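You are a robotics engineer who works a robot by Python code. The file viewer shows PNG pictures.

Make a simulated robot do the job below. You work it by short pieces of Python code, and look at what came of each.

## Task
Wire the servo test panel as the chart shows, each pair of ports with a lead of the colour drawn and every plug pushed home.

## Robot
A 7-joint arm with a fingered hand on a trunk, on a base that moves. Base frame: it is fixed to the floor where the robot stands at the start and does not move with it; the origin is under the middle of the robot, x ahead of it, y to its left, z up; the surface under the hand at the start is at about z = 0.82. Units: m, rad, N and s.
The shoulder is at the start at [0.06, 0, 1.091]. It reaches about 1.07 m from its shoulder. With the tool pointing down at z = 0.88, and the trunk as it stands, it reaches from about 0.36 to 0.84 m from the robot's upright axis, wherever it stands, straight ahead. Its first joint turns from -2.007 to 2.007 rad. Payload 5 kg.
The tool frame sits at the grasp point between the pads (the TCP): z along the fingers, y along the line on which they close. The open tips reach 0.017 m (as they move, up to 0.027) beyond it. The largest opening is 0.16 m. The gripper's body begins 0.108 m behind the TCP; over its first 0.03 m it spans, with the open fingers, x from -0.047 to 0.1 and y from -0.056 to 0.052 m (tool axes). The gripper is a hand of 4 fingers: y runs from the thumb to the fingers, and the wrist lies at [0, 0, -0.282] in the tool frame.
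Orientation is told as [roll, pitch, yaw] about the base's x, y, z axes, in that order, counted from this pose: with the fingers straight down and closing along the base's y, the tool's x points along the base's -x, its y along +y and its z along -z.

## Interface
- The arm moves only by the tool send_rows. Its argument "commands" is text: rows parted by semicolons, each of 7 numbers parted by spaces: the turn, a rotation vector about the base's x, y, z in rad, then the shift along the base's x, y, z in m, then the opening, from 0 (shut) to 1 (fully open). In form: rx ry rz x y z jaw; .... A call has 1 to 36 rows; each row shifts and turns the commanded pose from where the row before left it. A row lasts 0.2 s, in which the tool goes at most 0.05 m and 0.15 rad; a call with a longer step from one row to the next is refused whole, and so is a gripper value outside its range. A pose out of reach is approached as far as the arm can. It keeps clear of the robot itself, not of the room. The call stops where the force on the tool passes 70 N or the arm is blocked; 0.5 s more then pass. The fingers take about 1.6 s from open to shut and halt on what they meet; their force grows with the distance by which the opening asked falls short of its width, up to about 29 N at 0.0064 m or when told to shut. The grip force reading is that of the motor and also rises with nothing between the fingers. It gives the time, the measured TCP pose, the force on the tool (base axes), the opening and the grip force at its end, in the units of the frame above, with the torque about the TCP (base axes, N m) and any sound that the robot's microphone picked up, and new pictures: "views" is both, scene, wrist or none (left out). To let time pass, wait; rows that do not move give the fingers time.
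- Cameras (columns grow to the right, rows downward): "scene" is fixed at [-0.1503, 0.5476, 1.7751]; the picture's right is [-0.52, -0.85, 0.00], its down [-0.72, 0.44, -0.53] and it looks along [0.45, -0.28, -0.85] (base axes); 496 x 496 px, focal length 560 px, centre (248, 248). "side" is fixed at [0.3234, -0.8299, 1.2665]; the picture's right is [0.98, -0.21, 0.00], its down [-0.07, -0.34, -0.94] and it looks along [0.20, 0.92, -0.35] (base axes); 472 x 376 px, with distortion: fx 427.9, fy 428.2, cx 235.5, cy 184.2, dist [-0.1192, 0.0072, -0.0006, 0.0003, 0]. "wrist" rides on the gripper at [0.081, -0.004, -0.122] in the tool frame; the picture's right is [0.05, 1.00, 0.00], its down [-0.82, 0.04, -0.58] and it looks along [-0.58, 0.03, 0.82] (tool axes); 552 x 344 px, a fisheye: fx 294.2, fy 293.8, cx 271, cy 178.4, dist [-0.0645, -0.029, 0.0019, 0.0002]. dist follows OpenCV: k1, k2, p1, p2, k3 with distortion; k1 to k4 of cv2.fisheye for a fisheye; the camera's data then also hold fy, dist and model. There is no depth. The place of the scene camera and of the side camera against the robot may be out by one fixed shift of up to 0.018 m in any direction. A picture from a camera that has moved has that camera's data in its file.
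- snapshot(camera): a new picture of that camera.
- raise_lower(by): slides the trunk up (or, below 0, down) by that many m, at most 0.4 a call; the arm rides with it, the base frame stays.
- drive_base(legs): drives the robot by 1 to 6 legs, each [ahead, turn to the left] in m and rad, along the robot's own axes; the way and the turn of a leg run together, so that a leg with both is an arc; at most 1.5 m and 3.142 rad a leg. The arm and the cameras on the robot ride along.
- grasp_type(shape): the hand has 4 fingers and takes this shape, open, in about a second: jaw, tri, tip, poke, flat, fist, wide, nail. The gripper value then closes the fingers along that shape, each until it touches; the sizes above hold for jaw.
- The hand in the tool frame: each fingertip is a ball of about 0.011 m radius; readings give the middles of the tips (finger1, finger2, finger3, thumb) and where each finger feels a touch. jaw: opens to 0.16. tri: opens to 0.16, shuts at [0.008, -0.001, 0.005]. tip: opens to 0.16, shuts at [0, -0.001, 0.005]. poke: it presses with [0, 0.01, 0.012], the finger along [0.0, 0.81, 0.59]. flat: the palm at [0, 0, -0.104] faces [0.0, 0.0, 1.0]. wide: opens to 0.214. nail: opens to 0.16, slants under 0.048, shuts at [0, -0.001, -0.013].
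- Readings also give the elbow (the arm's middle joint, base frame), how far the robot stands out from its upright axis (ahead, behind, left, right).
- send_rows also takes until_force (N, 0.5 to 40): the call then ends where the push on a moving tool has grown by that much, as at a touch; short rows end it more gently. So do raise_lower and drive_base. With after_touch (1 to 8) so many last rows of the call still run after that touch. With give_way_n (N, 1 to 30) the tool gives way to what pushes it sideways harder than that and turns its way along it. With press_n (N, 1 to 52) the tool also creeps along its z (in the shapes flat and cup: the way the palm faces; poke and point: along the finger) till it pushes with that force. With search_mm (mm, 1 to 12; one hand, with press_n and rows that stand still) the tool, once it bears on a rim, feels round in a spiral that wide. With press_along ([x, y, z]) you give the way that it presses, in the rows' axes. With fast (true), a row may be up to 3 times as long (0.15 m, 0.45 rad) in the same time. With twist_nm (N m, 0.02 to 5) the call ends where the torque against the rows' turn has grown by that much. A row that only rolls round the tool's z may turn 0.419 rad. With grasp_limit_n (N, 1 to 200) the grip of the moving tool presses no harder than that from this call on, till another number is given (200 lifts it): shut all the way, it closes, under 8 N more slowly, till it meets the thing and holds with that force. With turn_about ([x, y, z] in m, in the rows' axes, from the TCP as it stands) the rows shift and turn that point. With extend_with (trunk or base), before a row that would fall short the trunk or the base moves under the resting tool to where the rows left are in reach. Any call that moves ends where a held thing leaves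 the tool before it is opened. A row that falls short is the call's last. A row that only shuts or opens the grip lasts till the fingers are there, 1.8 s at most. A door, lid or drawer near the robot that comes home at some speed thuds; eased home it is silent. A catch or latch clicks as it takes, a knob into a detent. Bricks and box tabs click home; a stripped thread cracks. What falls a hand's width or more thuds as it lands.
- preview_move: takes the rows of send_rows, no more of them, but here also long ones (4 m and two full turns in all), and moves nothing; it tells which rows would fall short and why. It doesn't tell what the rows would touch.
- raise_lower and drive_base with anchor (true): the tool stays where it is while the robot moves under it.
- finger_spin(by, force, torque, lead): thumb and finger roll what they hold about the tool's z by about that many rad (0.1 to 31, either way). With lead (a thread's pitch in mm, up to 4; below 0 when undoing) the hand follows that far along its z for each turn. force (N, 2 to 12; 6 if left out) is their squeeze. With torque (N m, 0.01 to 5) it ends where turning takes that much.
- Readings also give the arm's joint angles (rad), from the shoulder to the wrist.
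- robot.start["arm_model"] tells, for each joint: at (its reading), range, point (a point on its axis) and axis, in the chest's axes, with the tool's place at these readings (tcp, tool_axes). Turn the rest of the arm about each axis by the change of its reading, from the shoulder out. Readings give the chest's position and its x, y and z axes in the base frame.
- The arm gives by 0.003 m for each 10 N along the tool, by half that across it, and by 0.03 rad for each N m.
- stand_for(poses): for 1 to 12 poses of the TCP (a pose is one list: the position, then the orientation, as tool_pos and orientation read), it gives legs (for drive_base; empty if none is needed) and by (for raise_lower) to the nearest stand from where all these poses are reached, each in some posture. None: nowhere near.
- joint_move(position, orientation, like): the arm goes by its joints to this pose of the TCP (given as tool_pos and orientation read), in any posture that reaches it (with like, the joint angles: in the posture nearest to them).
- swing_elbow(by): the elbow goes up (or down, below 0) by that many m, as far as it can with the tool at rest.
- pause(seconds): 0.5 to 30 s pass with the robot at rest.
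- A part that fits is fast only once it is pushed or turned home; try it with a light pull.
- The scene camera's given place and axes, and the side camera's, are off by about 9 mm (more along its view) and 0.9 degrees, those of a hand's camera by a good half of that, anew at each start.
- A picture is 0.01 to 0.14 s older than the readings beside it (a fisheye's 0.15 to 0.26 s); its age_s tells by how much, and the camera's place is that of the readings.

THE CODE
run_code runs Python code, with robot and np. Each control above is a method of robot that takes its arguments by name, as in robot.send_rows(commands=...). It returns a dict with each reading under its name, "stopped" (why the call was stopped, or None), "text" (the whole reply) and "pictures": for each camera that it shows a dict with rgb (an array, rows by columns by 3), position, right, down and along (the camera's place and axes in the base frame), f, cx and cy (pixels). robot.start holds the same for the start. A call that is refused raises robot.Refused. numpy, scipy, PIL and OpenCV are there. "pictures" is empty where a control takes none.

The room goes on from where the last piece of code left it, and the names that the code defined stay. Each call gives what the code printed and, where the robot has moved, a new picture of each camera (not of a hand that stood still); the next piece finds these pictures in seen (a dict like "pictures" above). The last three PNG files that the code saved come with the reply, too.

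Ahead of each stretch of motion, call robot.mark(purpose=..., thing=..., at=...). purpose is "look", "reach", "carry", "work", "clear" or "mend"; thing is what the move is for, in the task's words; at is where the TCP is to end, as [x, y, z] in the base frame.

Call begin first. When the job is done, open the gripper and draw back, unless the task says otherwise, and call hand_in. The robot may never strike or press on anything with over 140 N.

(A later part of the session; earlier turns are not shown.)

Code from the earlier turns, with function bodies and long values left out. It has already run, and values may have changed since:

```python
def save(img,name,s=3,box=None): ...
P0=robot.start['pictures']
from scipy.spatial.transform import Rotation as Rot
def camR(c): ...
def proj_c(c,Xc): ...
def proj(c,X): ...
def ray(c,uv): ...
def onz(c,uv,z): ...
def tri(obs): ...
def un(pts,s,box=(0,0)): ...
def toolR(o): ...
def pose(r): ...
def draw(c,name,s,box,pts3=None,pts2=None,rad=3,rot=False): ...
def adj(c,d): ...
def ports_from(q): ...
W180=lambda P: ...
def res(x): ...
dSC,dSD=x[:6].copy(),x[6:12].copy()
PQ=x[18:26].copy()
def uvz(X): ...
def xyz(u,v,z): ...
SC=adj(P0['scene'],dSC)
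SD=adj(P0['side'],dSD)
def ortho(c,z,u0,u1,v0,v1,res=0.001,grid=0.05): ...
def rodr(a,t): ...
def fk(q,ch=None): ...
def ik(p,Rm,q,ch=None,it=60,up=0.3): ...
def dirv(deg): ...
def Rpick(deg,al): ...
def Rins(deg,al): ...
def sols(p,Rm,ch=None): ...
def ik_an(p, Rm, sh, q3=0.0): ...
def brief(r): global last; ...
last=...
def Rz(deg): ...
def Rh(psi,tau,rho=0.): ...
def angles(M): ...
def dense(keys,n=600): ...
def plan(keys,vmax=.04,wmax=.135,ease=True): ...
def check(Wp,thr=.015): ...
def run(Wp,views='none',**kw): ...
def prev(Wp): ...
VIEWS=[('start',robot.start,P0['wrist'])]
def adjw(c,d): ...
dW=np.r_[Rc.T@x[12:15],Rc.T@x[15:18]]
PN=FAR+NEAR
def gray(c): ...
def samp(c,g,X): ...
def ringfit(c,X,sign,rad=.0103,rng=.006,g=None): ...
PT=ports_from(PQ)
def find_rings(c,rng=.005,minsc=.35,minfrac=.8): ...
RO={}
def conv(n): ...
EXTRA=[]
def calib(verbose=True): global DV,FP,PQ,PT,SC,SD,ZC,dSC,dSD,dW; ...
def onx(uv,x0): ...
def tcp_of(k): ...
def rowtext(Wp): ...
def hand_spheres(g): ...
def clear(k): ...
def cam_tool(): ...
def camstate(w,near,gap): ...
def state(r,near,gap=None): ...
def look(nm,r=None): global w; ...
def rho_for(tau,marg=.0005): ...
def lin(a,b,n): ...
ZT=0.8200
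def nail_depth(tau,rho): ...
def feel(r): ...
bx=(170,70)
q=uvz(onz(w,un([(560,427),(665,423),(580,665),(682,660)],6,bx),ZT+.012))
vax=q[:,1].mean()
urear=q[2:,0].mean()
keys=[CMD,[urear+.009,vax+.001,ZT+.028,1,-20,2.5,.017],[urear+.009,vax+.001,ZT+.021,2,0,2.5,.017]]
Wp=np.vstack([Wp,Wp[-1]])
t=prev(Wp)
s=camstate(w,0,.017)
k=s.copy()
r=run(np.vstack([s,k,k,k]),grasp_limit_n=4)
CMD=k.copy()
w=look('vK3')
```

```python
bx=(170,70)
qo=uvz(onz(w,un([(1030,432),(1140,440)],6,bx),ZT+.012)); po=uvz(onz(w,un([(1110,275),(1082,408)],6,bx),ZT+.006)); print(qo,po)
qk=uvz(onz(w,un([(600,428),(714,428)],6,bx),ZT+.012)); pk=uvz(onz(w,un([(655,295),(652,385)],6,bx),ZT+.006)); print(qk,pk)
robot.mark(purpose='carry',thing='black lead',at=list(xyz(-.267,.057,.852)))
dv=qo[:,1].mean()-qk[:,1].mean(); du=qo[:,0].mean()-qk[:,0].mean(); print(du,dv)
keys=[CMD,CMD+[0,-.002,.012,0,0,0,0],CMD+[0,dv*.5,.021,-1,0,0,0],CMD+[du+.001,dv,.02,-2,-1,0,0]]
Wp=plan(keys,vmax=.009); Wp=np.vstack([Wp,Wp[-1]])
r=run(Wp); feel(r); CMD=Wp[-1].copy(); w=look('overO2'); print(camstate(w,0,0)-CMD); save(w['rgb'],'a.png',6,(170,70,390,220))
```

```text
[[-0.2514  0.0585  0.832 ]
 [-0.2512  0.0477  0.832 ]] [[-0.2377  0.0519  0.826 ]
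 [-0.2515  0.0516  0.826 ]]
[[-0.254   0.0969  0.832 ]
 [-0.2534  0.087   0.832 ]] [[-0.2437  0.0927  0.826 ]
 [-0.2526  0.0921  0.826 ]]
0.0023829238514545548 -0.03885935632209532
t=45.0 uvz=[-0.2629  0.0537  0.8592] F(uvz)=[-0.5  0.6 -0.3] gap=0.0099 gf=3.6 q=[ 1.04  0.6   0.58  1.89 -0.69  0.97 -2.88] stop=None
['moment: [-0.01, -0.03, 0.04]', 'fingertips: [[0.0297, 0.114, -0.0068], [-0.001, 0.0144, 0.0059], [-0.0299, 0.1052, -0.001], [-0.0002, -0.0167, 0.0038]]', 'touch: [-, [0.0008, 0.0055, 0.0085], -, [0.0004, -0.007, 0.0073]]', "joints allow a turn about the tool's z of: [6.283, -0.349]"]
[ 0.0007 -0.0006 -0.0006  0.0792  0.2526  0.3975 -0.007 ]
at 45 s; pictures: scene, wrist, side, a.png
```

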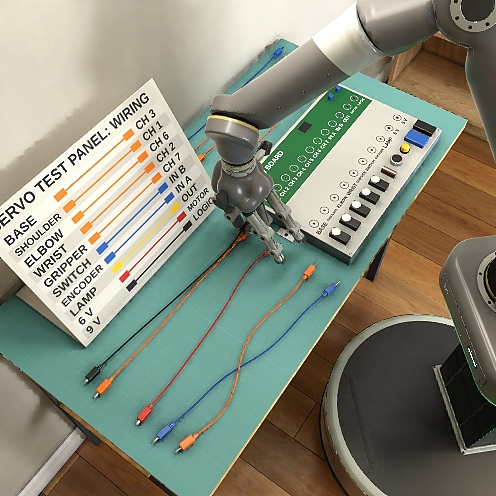

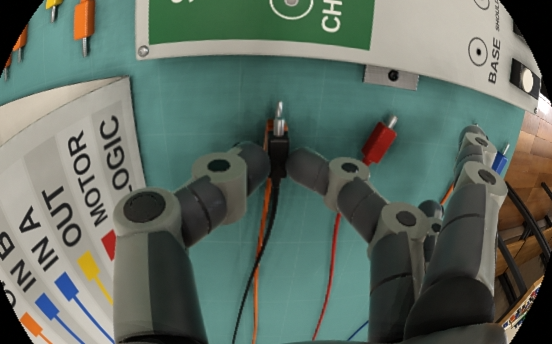

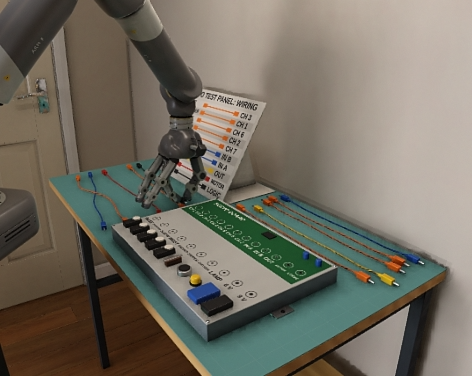

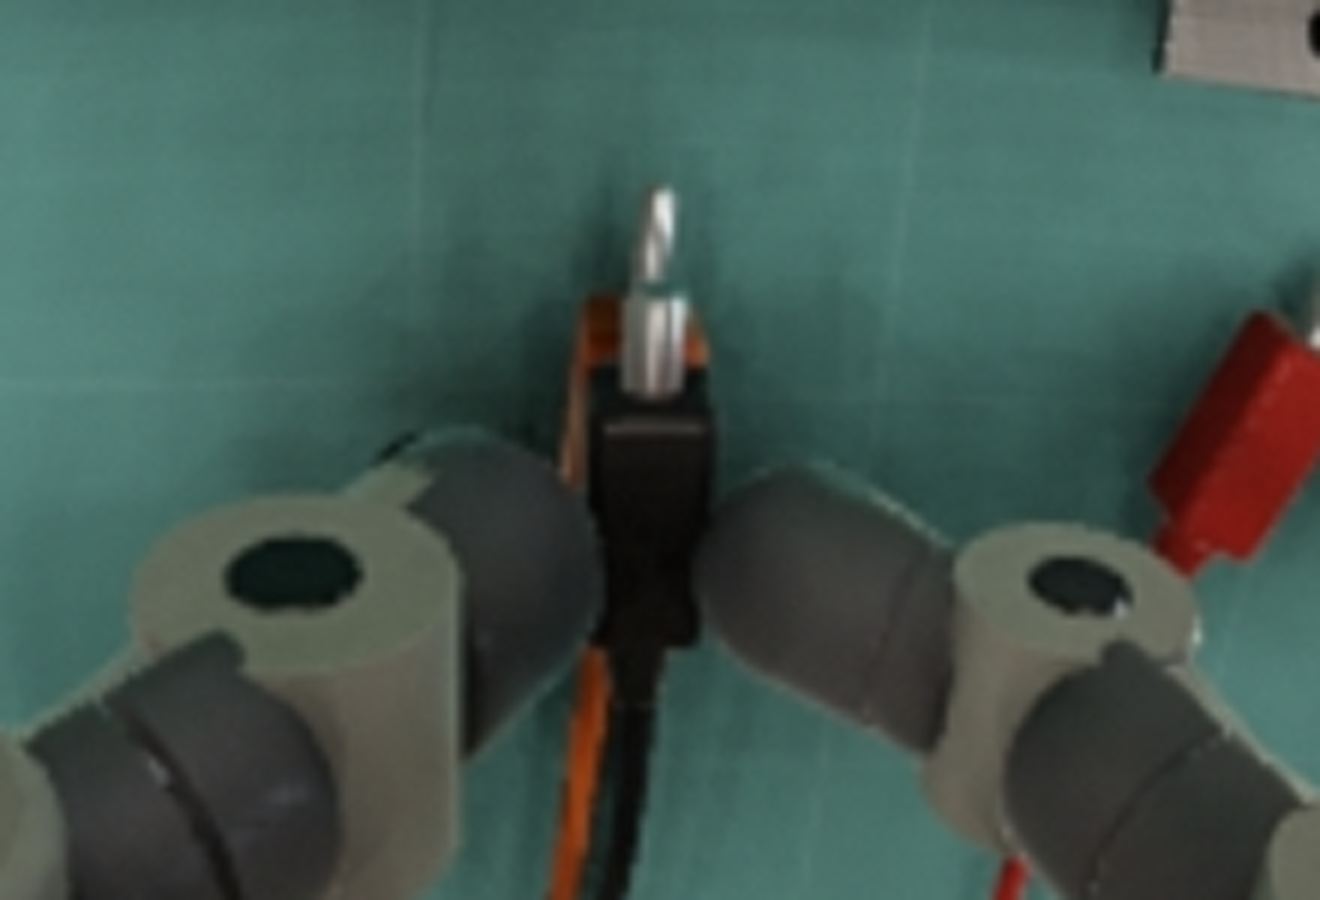

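```python
s=camstate(w,0,.007); zk=s[2]-.0158
print('orange pin',uvz(onz(w,un([(662,188),(655,270)],6,bx),ZT+.006)),'front top',uvz(onz(w,un([(600,358),(708,360)],6,bx),ZT+.012)),'cord',uvz(onz(w,un([(597,655)],6,bx),ZT+.005)))
print('black pin',uvz(onz(w,un([(655,295),(652,385)],6,bx),zk+.006)),'front top',uvz(onz(w,un([(600,428),(714,428)],6,bx),zk+.012)),'relief',uvz(onz(w,un([(632,700)],6,bx),zk+.006)),s)
CMD=s.copy(); CMD[3:6]=[0.1,-1,2.3]
k1=CMD+[0,0,-.005,0,0,0,0]; k2=CMD+[0,0,-.011,0,0,0,0]
r=run(np.vstack([lin(CMD,k1,2),lin(k1,k2,6)[1:]]),until_force=2); feel(r); w=look('onO2'); s=camstate(w,0,.007); print(s); save(w['rgb'],'a.png',6,(170,70,390,220))
```

```text
orange pin [[-0.2365  0.0505  0.826 ]
 [-0.2452  0.0506  0.826 ]] front top [[-0.2523  0.0559  0.832 ]
 [-0.2521  0.0454  0.832 ]] cord [[-0.2921  0.0538  0.825 ]]
black pin [[-0.2397  0.0524  0.8454]
 [-0.2485  0.0521  0.8454]] front top [[-0.2499  0.057   0.8514]
 [-0.2496  0.0471  0.8514]] relief [[-0.2834  0.0518  0.8454]] [-0.2632  0.0531  0.8552  0.2229 -0.7027  2.7111  0.007 ]
t=47.1 uvz=[-0.2625  0.0526  0.8512] F(uvz)=[ 0.2 -0.5 -0.4] gap=0.0097 gf=4.2 q=[ 1.03  0.61  0.57  1.89 -0.69  0.96 -2.87] stop=stopped in row 8: the force on the tool changed by as much as was asked; the commanded pose now lies on the row's line, as far along as the tool got
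['moment: [0.0, 0.03, 0.02]', 'fingertips: [[0.0297, 0.114, -0.0068], [-0.001, 0.0144, 0.0059], [-0.0299, 0.1052, -0.001], [-0.0002, -0.0167, 0.0038]]', 'touch: [-, [0.0002, 0.0055, 0.0083], -, [-0.0002, -0.0057, 0.0076]]', "joints allow a turn about the tool's z of: [6.283, -0.349]"]
[-0.2629  0.0533  0.8474  0.3473 -0.7049  2.5631  0.007 ]
at 47 s; pictures: scene, wrist, side, a.png
```

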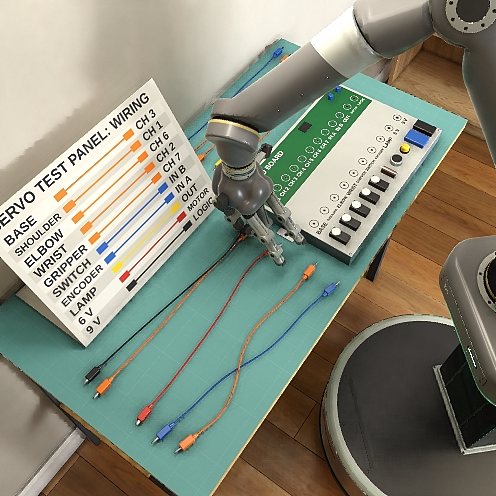

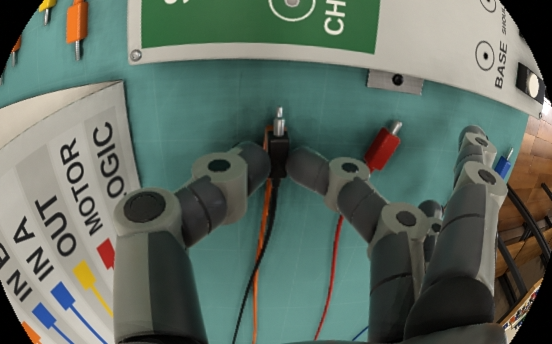

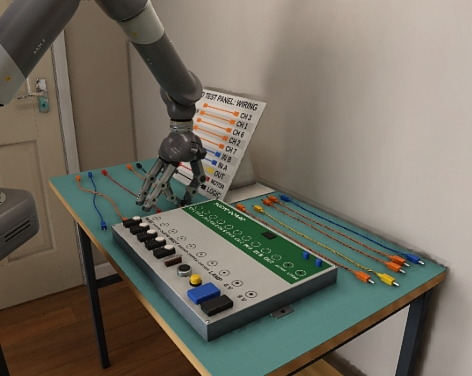

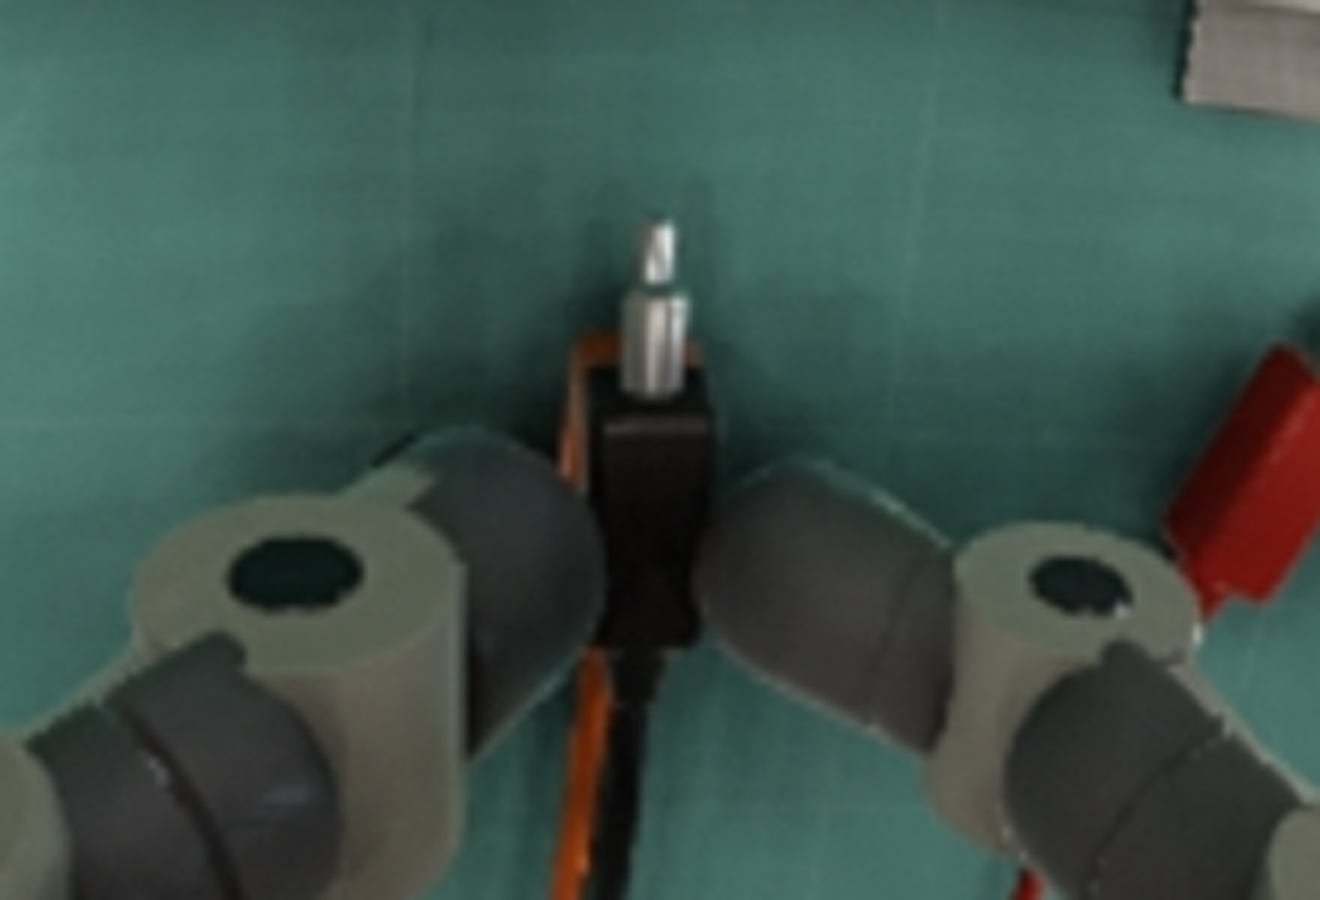

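```python
CMD=s.copy()
robot.mark(purpose='reach',thing='black lead',at=list(xyz(-.274,.0525,.841)))
k0=CMD.copy(); k0[6]=.0148
tau=63
keys=[k0,[-.2665,.0530,ZT+.0225,0,-30,4.5,.0148],[-.2695,.0526,ZT+.019,0,-tau,8.2,.0148]]
Wp=np.vstack([CMD,k0,plan(keys,wmax=.11)]); Wp=np.vstack([Wp,Wp[-1]]); check(Wp); t=prev(Wp)
if t.startswith('every'):
    r=run(Wp); feel(r); CMD=Wp[-1].copy(); w=look('regK'); print(camstate(w,0,0)-CMD); save(w['rgb'],'a.png',6,(170,70,390,220))
    sd=robot.snapshot(camera='side')['pictures']['side']; save(sd['rgb'],'b.png',8,(90,130,220,230))
```

```text
rows 15 tight: {'fing/table': (11, 14), 'thumb/table': (6, 14), 'thd/table': (12, 14), 'sp3/table': (7, 14), 'sp3d/table': (14, 14)}
every row is in reach
t=50.9 uvz=[-0.2742  0.051   0.8406] F(uvz)=[ 0.6 -0.2  0.5] gap=0.0142 gf=0.0 q=[ 0.18  1.04  0.04  1.44 -1.42  1.92 -2.83] stop=None
['moment: [0.01, -0.01, -0.01]', 'fingertips: [[0.03, 0.1241, -0.014], [-0.0005, 0.0175, 0.0059], [-0.03, 0.1241, -0.0147], [0.0004, -0.02, 0.0041]]', "joints allow a turn about the tool's z of: [6.283, -0.175]"]
[-0.0004  0.0006  0.0004 -0.16   -0.3858 -0.2444 -0.0148]
at 51 s; pictures: scene, wrist, side, a.png, b.png
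```

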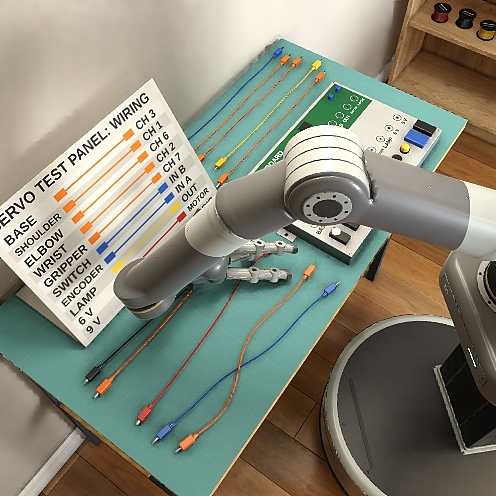

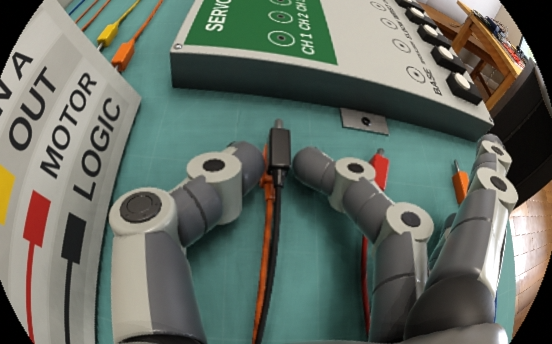

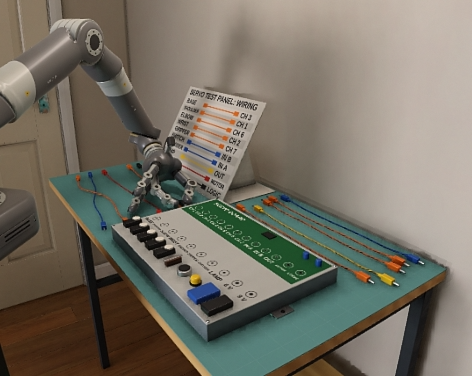

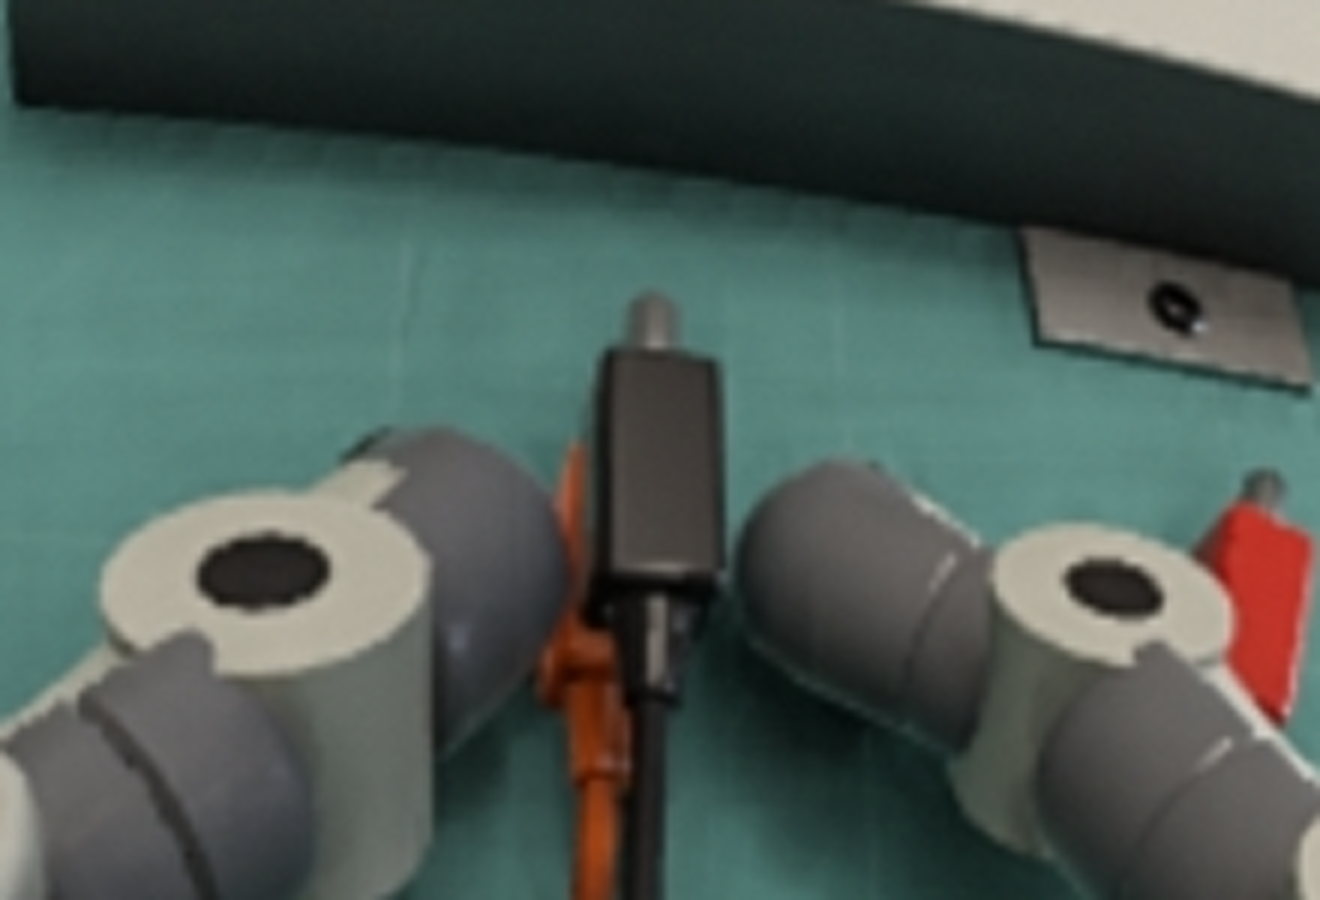

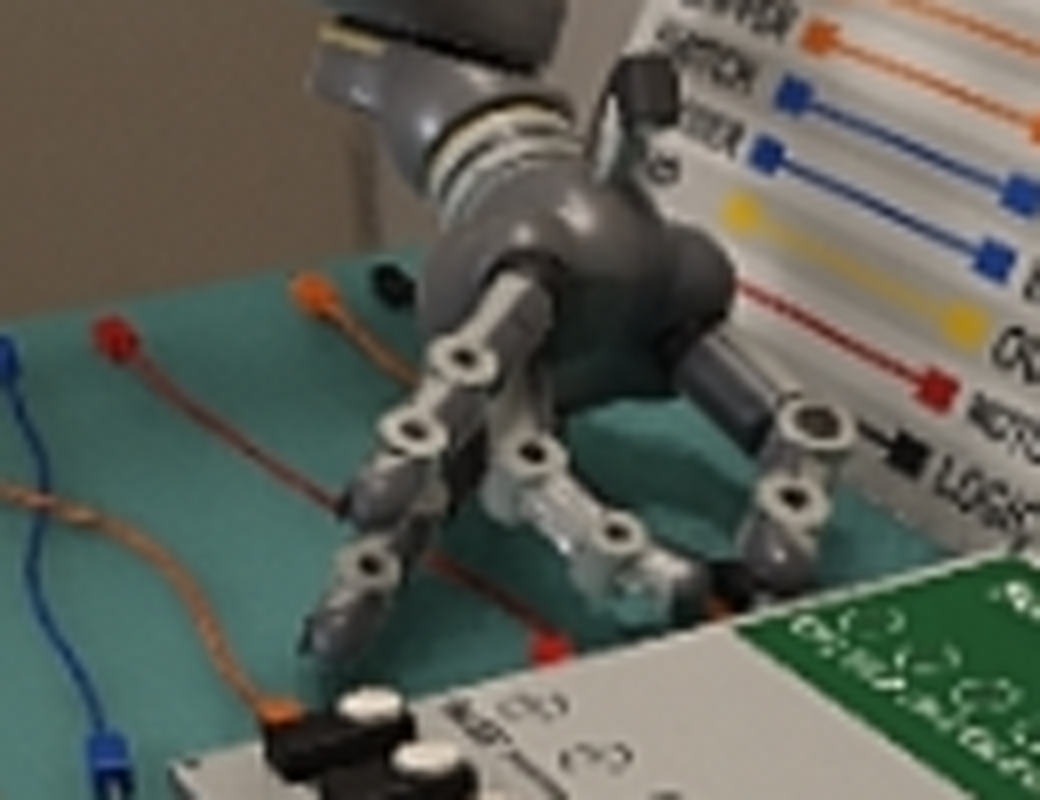

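```python
s=camstate(w,0,.0148); print(s)
q=uvz(onz(w,un([(610,350),(720,357),(600,574),(720,581)],6,bx),ZT+.024)); print(q, uvz(onz(w,un([(653,292)],6,bx),ZT+.0195)))
print('ball centres',onx(un([(567,565),(737,572)],6,bx),0))
```

```text
[ -0.2699   0.0532   0.8394  -0.16   -63.3858   7.9556   0.0148]
[[-0.2481  0.0569  0.844 ]
 [-0.2472  0.0464  0.844 ]
 [-0.2724  0.0574  0.844 ]
 [-0.2718  0.0469  0.844 ]] [[-0.2364  0.0519  0.8395]]
ball centres [[ 0.     -0.0074  0.0069]
 [ 0.      0.0079  0.0069]]
at 51 s; pictures: none, as the robot has not moved
```

```python
k0=CMD+[.001,-.0003,-.0003,0,0,0,0]; k1=k0.copy(); k1[6]=.006
r=run(np.vstack([CMD,k0,k1,k1,k1]),grasp_limit_n=8); feel(r)
robot.mark(purpose='carry',thing='black lead',at=list(xyz(.196,-.059,.90)))
k2=k1+[0,-.004,.03,0,3,0,0]
Wp=plan([k1,k2],vmax=.015); r=run(np.vstack([Wp,Wp[-1]])); feel(r); CMD=k2.copy()
w=look('heldK'); print(camstate(w,0,0)-CMD); save(w['rgb'],'a.png',6,(170,70,390,220))
```

```text
t=52.3 uvz=[-0.2728  0.0507  0.8406] F(uvz)=[-1.2 -0.7  2.4] gap=0.0119 gf=7.7 q=[ 0.18  1.04  0.04  1.45 -1.42  1.91 -2.83] stop=None
['moment: [-0.03, 0.2, 0.0]', 'fingertips: [[0.0308, 0.1051, -0.0005], [0.0007, 0.0144, 0.005], [-0.0299, 0.1066, -0.0005], [0.0004, -0.0173, 0.0032]]', 'touch: [-, [0.0009, 0.006, 0.0045], [-0.038, 0.104, 0.0026], [-0.0004, -0.0061, 0.0043]]', "joints allow a turn about the tool's z of: [6.283, -0.175]"]
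t=53.4 uvz=[-0.2727  0.0475  0.8702] F(uvz)=[ 0.7 -0.7  0.3] gap=0.0119 gf=8.6 q=[ 0.2   0.94  0.05  1.5  -1.39  1.89 -2.84] stop=None
['moment: [0.03, -0.05, 0.01]', 'fingertips: [[0.0291, 0.0949, 0.0037], [0.0007, 0.0144, 0.005], [-0.0301, 0.0949, 0.0038], [0.0004, -0.0173, 0.0032]]', 'touch: [-, [0.0009, 0.0058, 0.0049], -, [-0.0018, -0.0059, 0.0044]]', "joints allow a turn about the tool's z of: [6.283, -0.175]"]
[ 0.0003  0.0008  0.0009  0.058  -0.0834 -0.1809 -0.006 ]
at 53 s; pictures: scene, wrist, side, a.png
```

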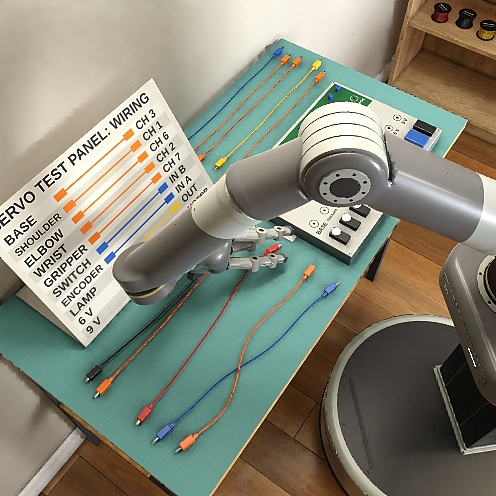

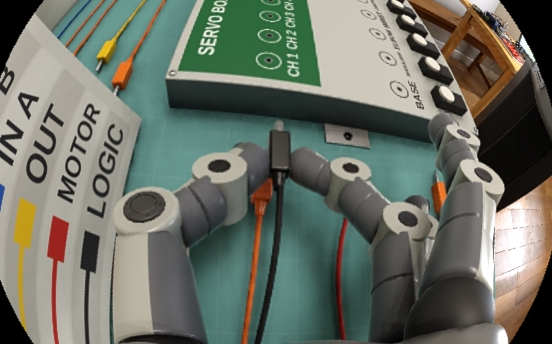

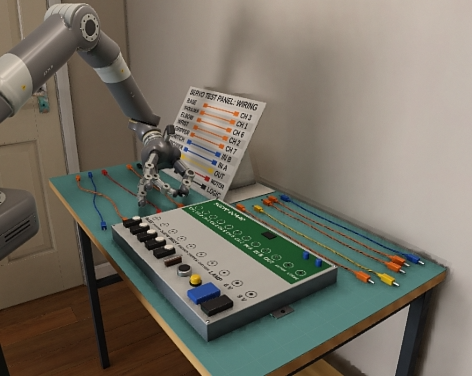

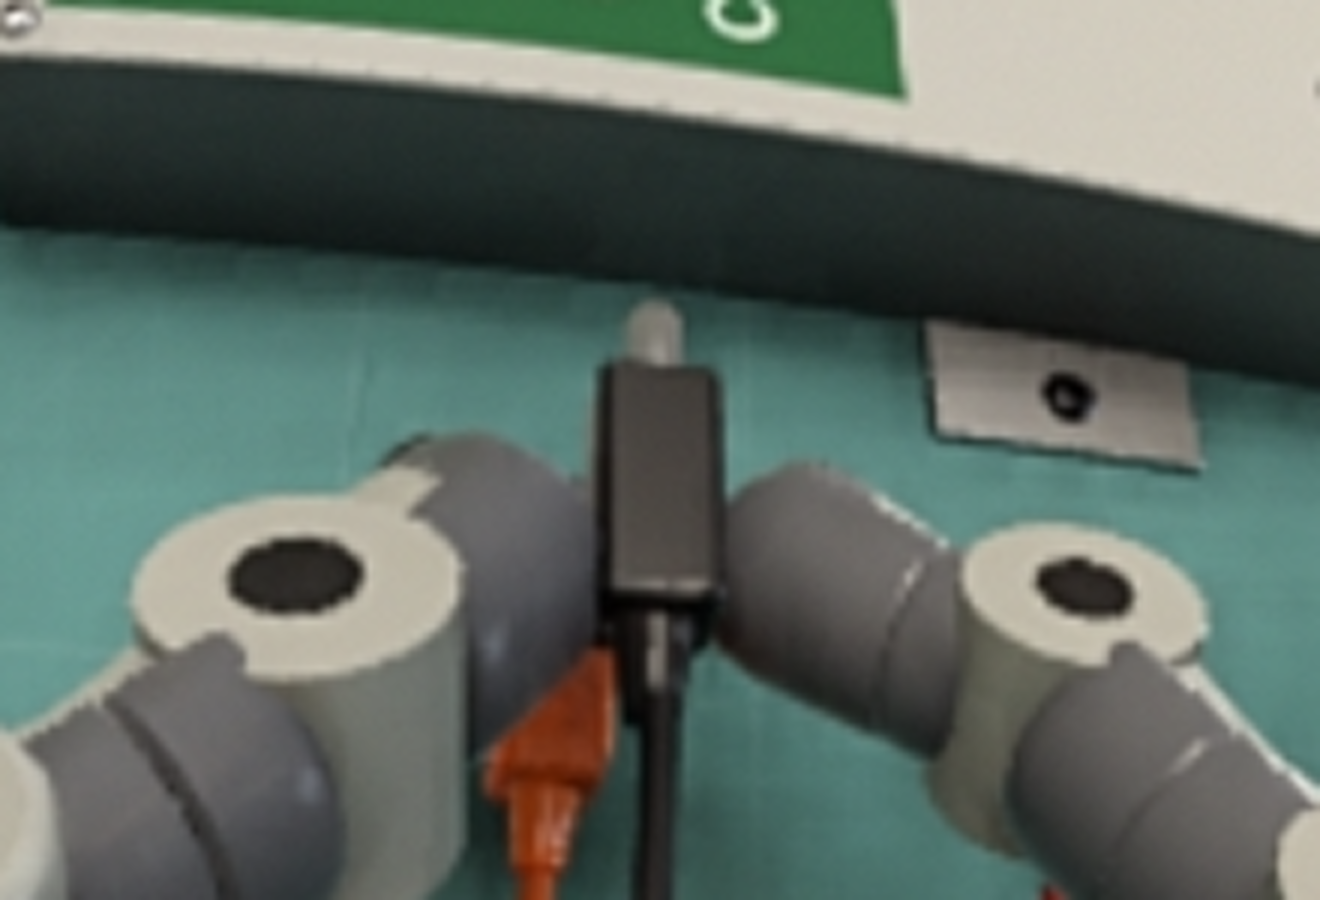

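```python
j=len(VIEWS)-1; RO[j]=find_rings(w); print(list(RO[j]))
keys=[CMD,[-.265,.07,.98,-15,-48,4,.006],[-.22,.07,1.16,-70,-20,0,.006],[-.10,.04,1.28,-150,10,0,.006]]
Wp=plan(keys); Wp=np.vstack([Wp,Wp[-1]]); check(Wp,.03); t=prev(Wp)
if t.startswith('every'):
    r=run(Wp); feel(r); CMD=Wp[-1].copy(); w=look('highK'); print(camstate(w,-150,0)-CMD)
    sd=robot.snapshot(camera='side')['pictures']['side']; save(sd['rgb'],'b.png',4,(60,0,360,300))
```

```text
[0, 1, 2, 12]
rows 25 tight: {}
every row is in reach
t=58.5 uvz=[-0.1015  0.0411  1.2837] F(uvz)=[-0.5 -0.1 -0.1] gap=0.0119 gf=8.5 q=[ 0.61  0.1  -0.24  1.34 -0.75  1.95 -1.25] stop=None
['moment: [0.01, -0.01, 0.0]', 'fingertips: [[0.0291, 0.0949, 0.0037], [0.0007, 0.0144, 0.005], [-0.0301, 0.0949, 0.0038], [0.0004, -0.0173, 0.0032]]', 'touch: [-, [0.0007, 0.0062, 0.0052], -, [-0.0009, -0.0061, 0.0042]]', "joints allow a turn about the tool's z of: [4.189, -1.745]"]
[-0.0005  0.0005  0.0009 -0.3772 -0.0273  0.1104 -0.006 ]
at 59 s; pictures: scene, wrist, side, b.png
```

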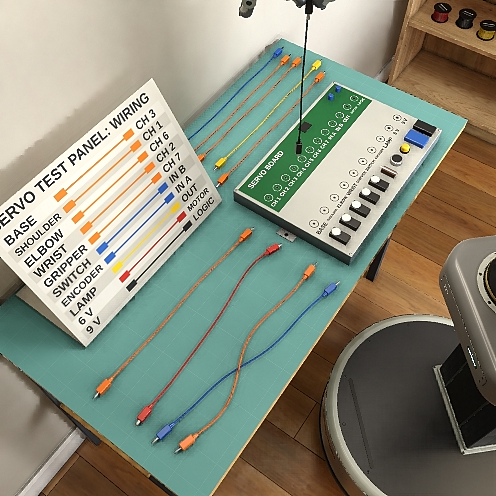

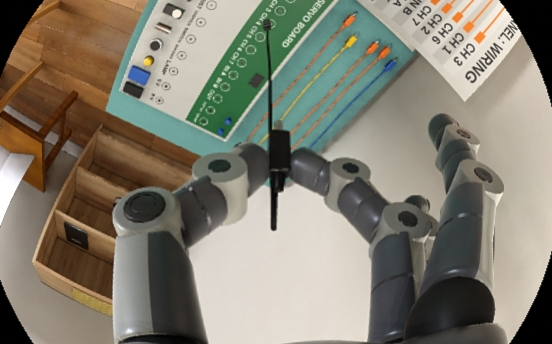

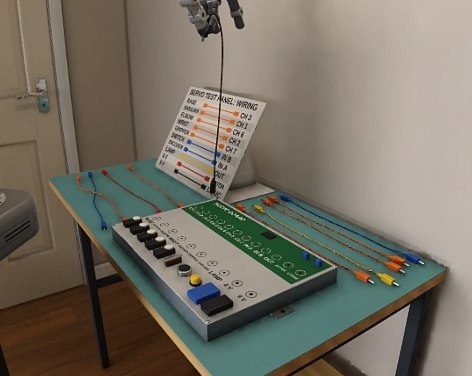

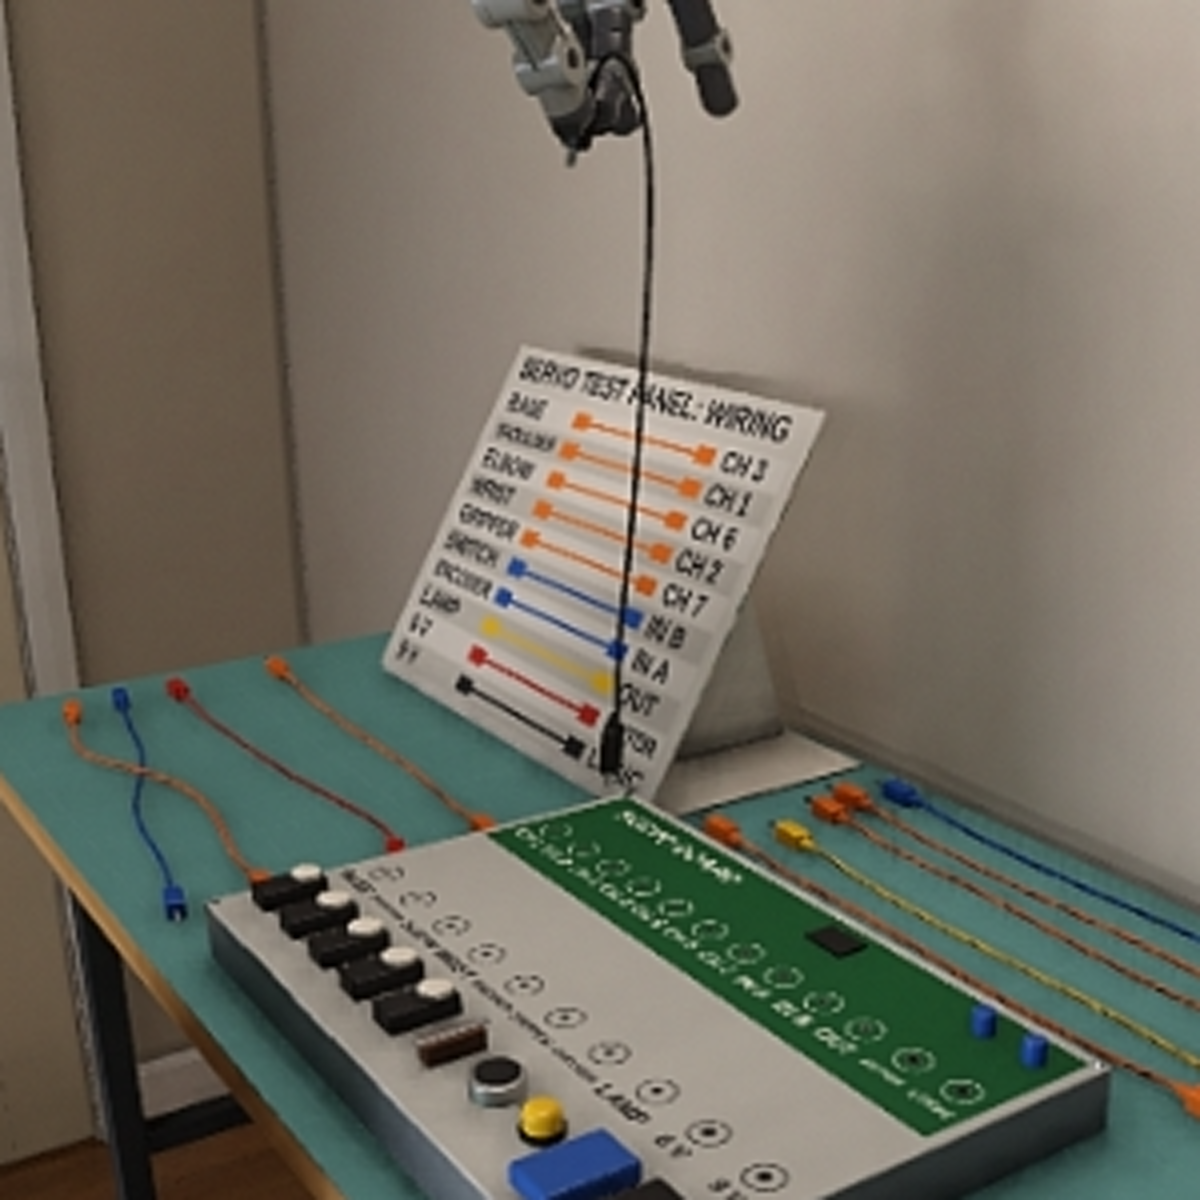

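```python
j=len(VIEWS)-1; RO[j]=find_rings(w,rng=.006,minsc=.15,minfrac=.7); print(list(RO[j]))
for jj,(nm,_,c) in enumerate(VIEWS):
    if nm in('vK','vK3','onO2','regK','overO2'): RO[jj]=find_rings(adjw(c,dW)); print(nm,list(RO[jj]))
EXTRA.append(lambda x:[(x[26]-.8260)/.0007])
calib(); CT=cam_tool(); ZP=PQ[2]
sc=adj(seen['scene'],dSC); sd=adj(seen['side'],dSD)
print('hanging tip',uvz(tri([(sc,(299.5,157)),(sd,un((608,783),4,(60,0)))])), 'body',uvz(tri([(sc,(299.5,147.5)),(sd,un((612,745),4,(60,0)))])))
print('caps',[uvz(tri([(SC,un(a,7,(225,70))),(SD,un(b,6,(100,185)))])) for a,b in (((741,177),(1236,408)),((792,124),(1312,451)))])
PU={n:uvz(PT[i]) for i,n in enumerate(PN)}; print(PU['9V'],PU['LOGIC'])
```

```text
[2, 4, 5, 6, 7, 8, 9, 10, 16, 17, 18, 19]
vK []
vK3 [12]
overO2 [12]
onO2 [12]
regK [0, 1, 12, 13, 14]
cost 72.3046783533969 n 466
dW [-0.0034 -0.0002 -0.0077 -0.0005  0.0039  0.0038] +- [0.0007 0.0007 0.0009 0.0026 0.0018 0.0027]
PQ [ 0.4455 -0.0635  0.8582  0.4033  0.0331  0.0411  0.001   0.1136] +- [0.001  0.0012 0.0007 0.0029 0.0001 0.0001 0.0003 0.0003] ZC 0.8293806180423529 0.0008496744810440784
CH1 [-0.1756  0.0535  0.8582] 9V [ 0.1924 -0.0599  0.8582]
hanging tip [-0.0896  0.0369  0.92  ] body [-0.0874  0.0398  0.9434]
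caps [array([0.1558, 0.0994, 0.8693]), array([0.1895, 0.0993, 0.8689])]
[ 0.1924 -0.0599  0.8582] [0.1887 0.0538 0.8582]
at 59 s; pictures: none, as the robot has not moved
```

```python
for j,(nm,r_,c) in enumerate(VIEWS):
    p,M=pose(r_); o=M.T@(c['position']-p); dr=Rot.from_matrix(M.T@camR(c)@(toolR([0,0,0]).T@camR(P0['wrist'])).T).as_rotvec()
    s=''
    if j in DV and RO.get(j):
        cc=adjw(adj(c,DV[j]),dW); e=proj(cc,PT[list(RO[j])])-np.array(list(RO[j].values())); s='dv %s rms %.2f'%((DV[j]*1000).round(1),np.sqrt((e**2).mean()))
    print(j,nm,(o*1000).round(1),(dr*1000).round(1),s)
print(dSC,dSD)
```

```text
0 start [  80.7   -4.6 -123. ] [0. 0. 0.] dv [ 0.  -0.1  0.  -1.4 -1.2 -1. ] rms 0.07
1 base [  80.8   -4.6 -122.5] [-1.6  0.6  1.4] dv [-0.   0.1  0.1 -0.6 -0.4  0.3] rms 0.08
2 preK [  81.6   -6.2 -124. ] [-2.7 -2.7  1.2] dv [-0.4  0.2 -0.1  1.1  1.4 -1.5] rms 0.06
3 lowK [  82.4   -4.8 -123.5] [-2.1 -1.9  1.5] dv [ 0.1  0.1  1.  -2.1  0.2  0.1] rms 0.05
4 touchK [  82.1   -5.8 -122.2] [ 1.6 -0.   1.3] 
5 gripK [  82.7   -2.8 -123.7] [ 0.4 -2.2  0.1] 
6 nailopen [  81.3   -5.5 -123.7] [0.9 0.4 0.3] dv [-0.1 -0.   0.1 -0.4  0.6 -0.2] rms 0.03
7 nail22 [  82.    -6.1 -123.5] [0.5 0.3 1.6] dv [-0.4  0.5 -0.   2.   1.6 -3.8] rms 0.12
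8 lowK2 [  80.7   -3.4 -123.5] [-1.4  1.6  0.9] 
9 tK2 [  82.3   -3.7 -123.1] [-1.1  1.7  1.4] 
10 gK2 [  80.8   -5.4 -122.5] [-1.8 -2.3 -0.7] 
11 liftK2 [  82.3   -3.6 -123.6] [-0.4 -0.1 -0.9] 
12 vK [  80.7   -5.5 -122.7] [ 0.5  2.4 -0. ] 
13 vK2 [  79.8   -4.4 -124.5] [ 0.  -0.7  0.1] 
14 vK3 [  79.9   -4.5 -124.5] [-1.7 -1.8  1. ] dv [ 0.2 -0.8  0.  -1.1 -0.3  2.6] rms 0.10
15 overO2 [  80.9   -3.3 -123.3] [-3.9 -0.8  2. ] dv [ 0.4 -0.  -0.3  0.2 -2.2  0.4] rms 0.06
16 onO2 [  80.4   -4.3 -123.7] [ 0.7  1.3 -0. ] dv [ 0.  -0.1  0.  -0.4  0.1  0.3] rms 0.03
17 regK [  81.9   -5.7 -123.4] [-1.   2.6  1. ] dv [ 0.3 -0.3 -0.1  0.3 -1.1  1.2] rms 0.13
18 heldK [  83.    -5.2 -123.4] [-0.8  0.2  0.1] dv [-0.1  0.2 -1.6  2.7 -1.  -1.9] rms 0.32
19 highK [  81.2   -4.3 -124.4] [ 0.5 -1.1  1.4] dv [-0.1  0.1 -0.1  3.1  4.7 23.5] rms 0.17
[-0.0166 -0.0046  0.0246 -0.0035 -0.0037 -0.0018] [-0.0052 -0.0115  0.0118  0.0001  0.0005  0.0078]
at 59 s; pictures: none, as the robot has not moved
```

```python
old=VIEWS[19][2]; c=robot.snapshot(camera='wrist')['pictures']['wrist']; print(np.abs(c['rgb'].astype(float)-old['rgb']).mean(), c['position']-old['position'])
VIEWS[19]=('highK',last,c)
for j in (7,18): RO[j]={}
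RO[19]=find_rings(adjw(c,dW),rng=.006,minsc=.15,minfrac=.7); print(list(RO[19]))
EXTRA[:]=[lambda x:[(x[26]-.8260)/.002]*12]
calib(); CT=cam_tool(); ZP=PQ[2]; print((DV[19]*1000).round(1), CT['position'])
```

```text
15.073722404785979 [ 0.0004 -0.0001 -0.0015]
[2, 3, 4, 5, 6, 7, 8, 9, 10, 16, 17, 18, 19, 20, 21]
cost 46.52138813940082 n 461
dW [-0.004  -0.0016 -0.0068 -0.0039  0.0042  0.0041] +- [0.0006 0.0007 0.0008 0.0024 0.0018 0.0023]
PQ [ 0.4457 -0.0636  0.8565  0.4033  0.0331  0.041   0.0009  0.1136] +- [0.0008 0.0011 0.0006 0.0024 0.0001 0.0001 0.0003 0.0003] ZC 0.8272186215093088 0.0005772910133016334
CH1 [-0.1751  0.0537  0.8565] 9V [ 0.1924 -0.0597  0.8565]
[-0.   0.1  0.1  0.6  0.1 -0. ] [ 0.0863 -0.0089 -0.1278]
at 61 s; pictures: none, as the robot has not moved
```

```python
PU={n:uvz(PT[i]) for i,n in enumerate(PN)}
for j in (4,9,13):
    s=camstate(adjw(VIEWS[j][2],dW),0,0); print(j,s[2]-nail_depth(abs(s[4]),s[5]))
print('ball',onx(un([(567,565),(737,572)],6,(170,70)),0))
w=adjw(VIEWS[19][2],dW); CMD=camstate(w,-150,.006); print(CMD)
P=PU['9V']
keys=[CMD,[-.02,.035,1.222,-175,18,0,.006],[.11,.025,1.15,-200,24,0,.006],[.225,-.02,1.0,-218,27,0,.006],[P[0]+.004,P[1],ZP+.075,-220,27,0,.006],[P[0],P[1],ZP+.047,-220,27,0,.006]]
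Wp=plan(keys,vmax=.03); Wp=np.vstack([Wp]+[Wp[-1]]*2); check(Wp,.03); t=prev(Wp)
if t.startswith('every'):
    r=run(Wp); feel(r); CMD=Wp[-1].copy(); w=look('over9V'); print(camstate(w,-220,0)-CMD); save(w['rgb'],'a.png',8,(190,60,370,200))
    sd=robot.snapshot(camera='side')['pictures']['side']; save(sd['rgb'],'b.png',7,(160,190,360,330))
```

```text
4 0.8194641007277669
9 0.819719407544249
13 0.8198242622538633
ball [[ 0.     -0.0075  0.007 ]
 [ 0.      0.008   0.007 ]]
[  -0.1003    0.0414    1.2789 -150.1469    9.9918    0.16      0.006 ]
rows 23 tight: {'thumb/parts': (21, 21)}
every row is in reach
t=65.8 uvz=[ 0.192  -0.0607  0.9086] F(uvz)=[ 0.5 -0.6  0. ] gap=0.0089 gf=8.4 q=[ 0.91  0.58 -0.46  1.81 -0.57  1.05  0.05] stop=None
['moment: [-0.02, 0.0, 0.02]', 'fingertips: [[0.0291, 0.0949, 0.0037], [0.0008, 0.0143, 0.006], [-0.0302, 0.0941, 0.0052], [0.0006, -0.0157, 0.0039]]', 'touch: [-, [-0.0002, 0.0072, 0.0044], -, [-0.0009, -0.0062, 0.005]]', "joints allow a turn about the tool's z of: [4.538, -3.316]"]
[ 0.0017 -0.0026  0.0014 -0.054   0.0885 -0.2127 -0.006 ]
at 66 s; pictures: scene, wrist, side, a.png, b.png
```

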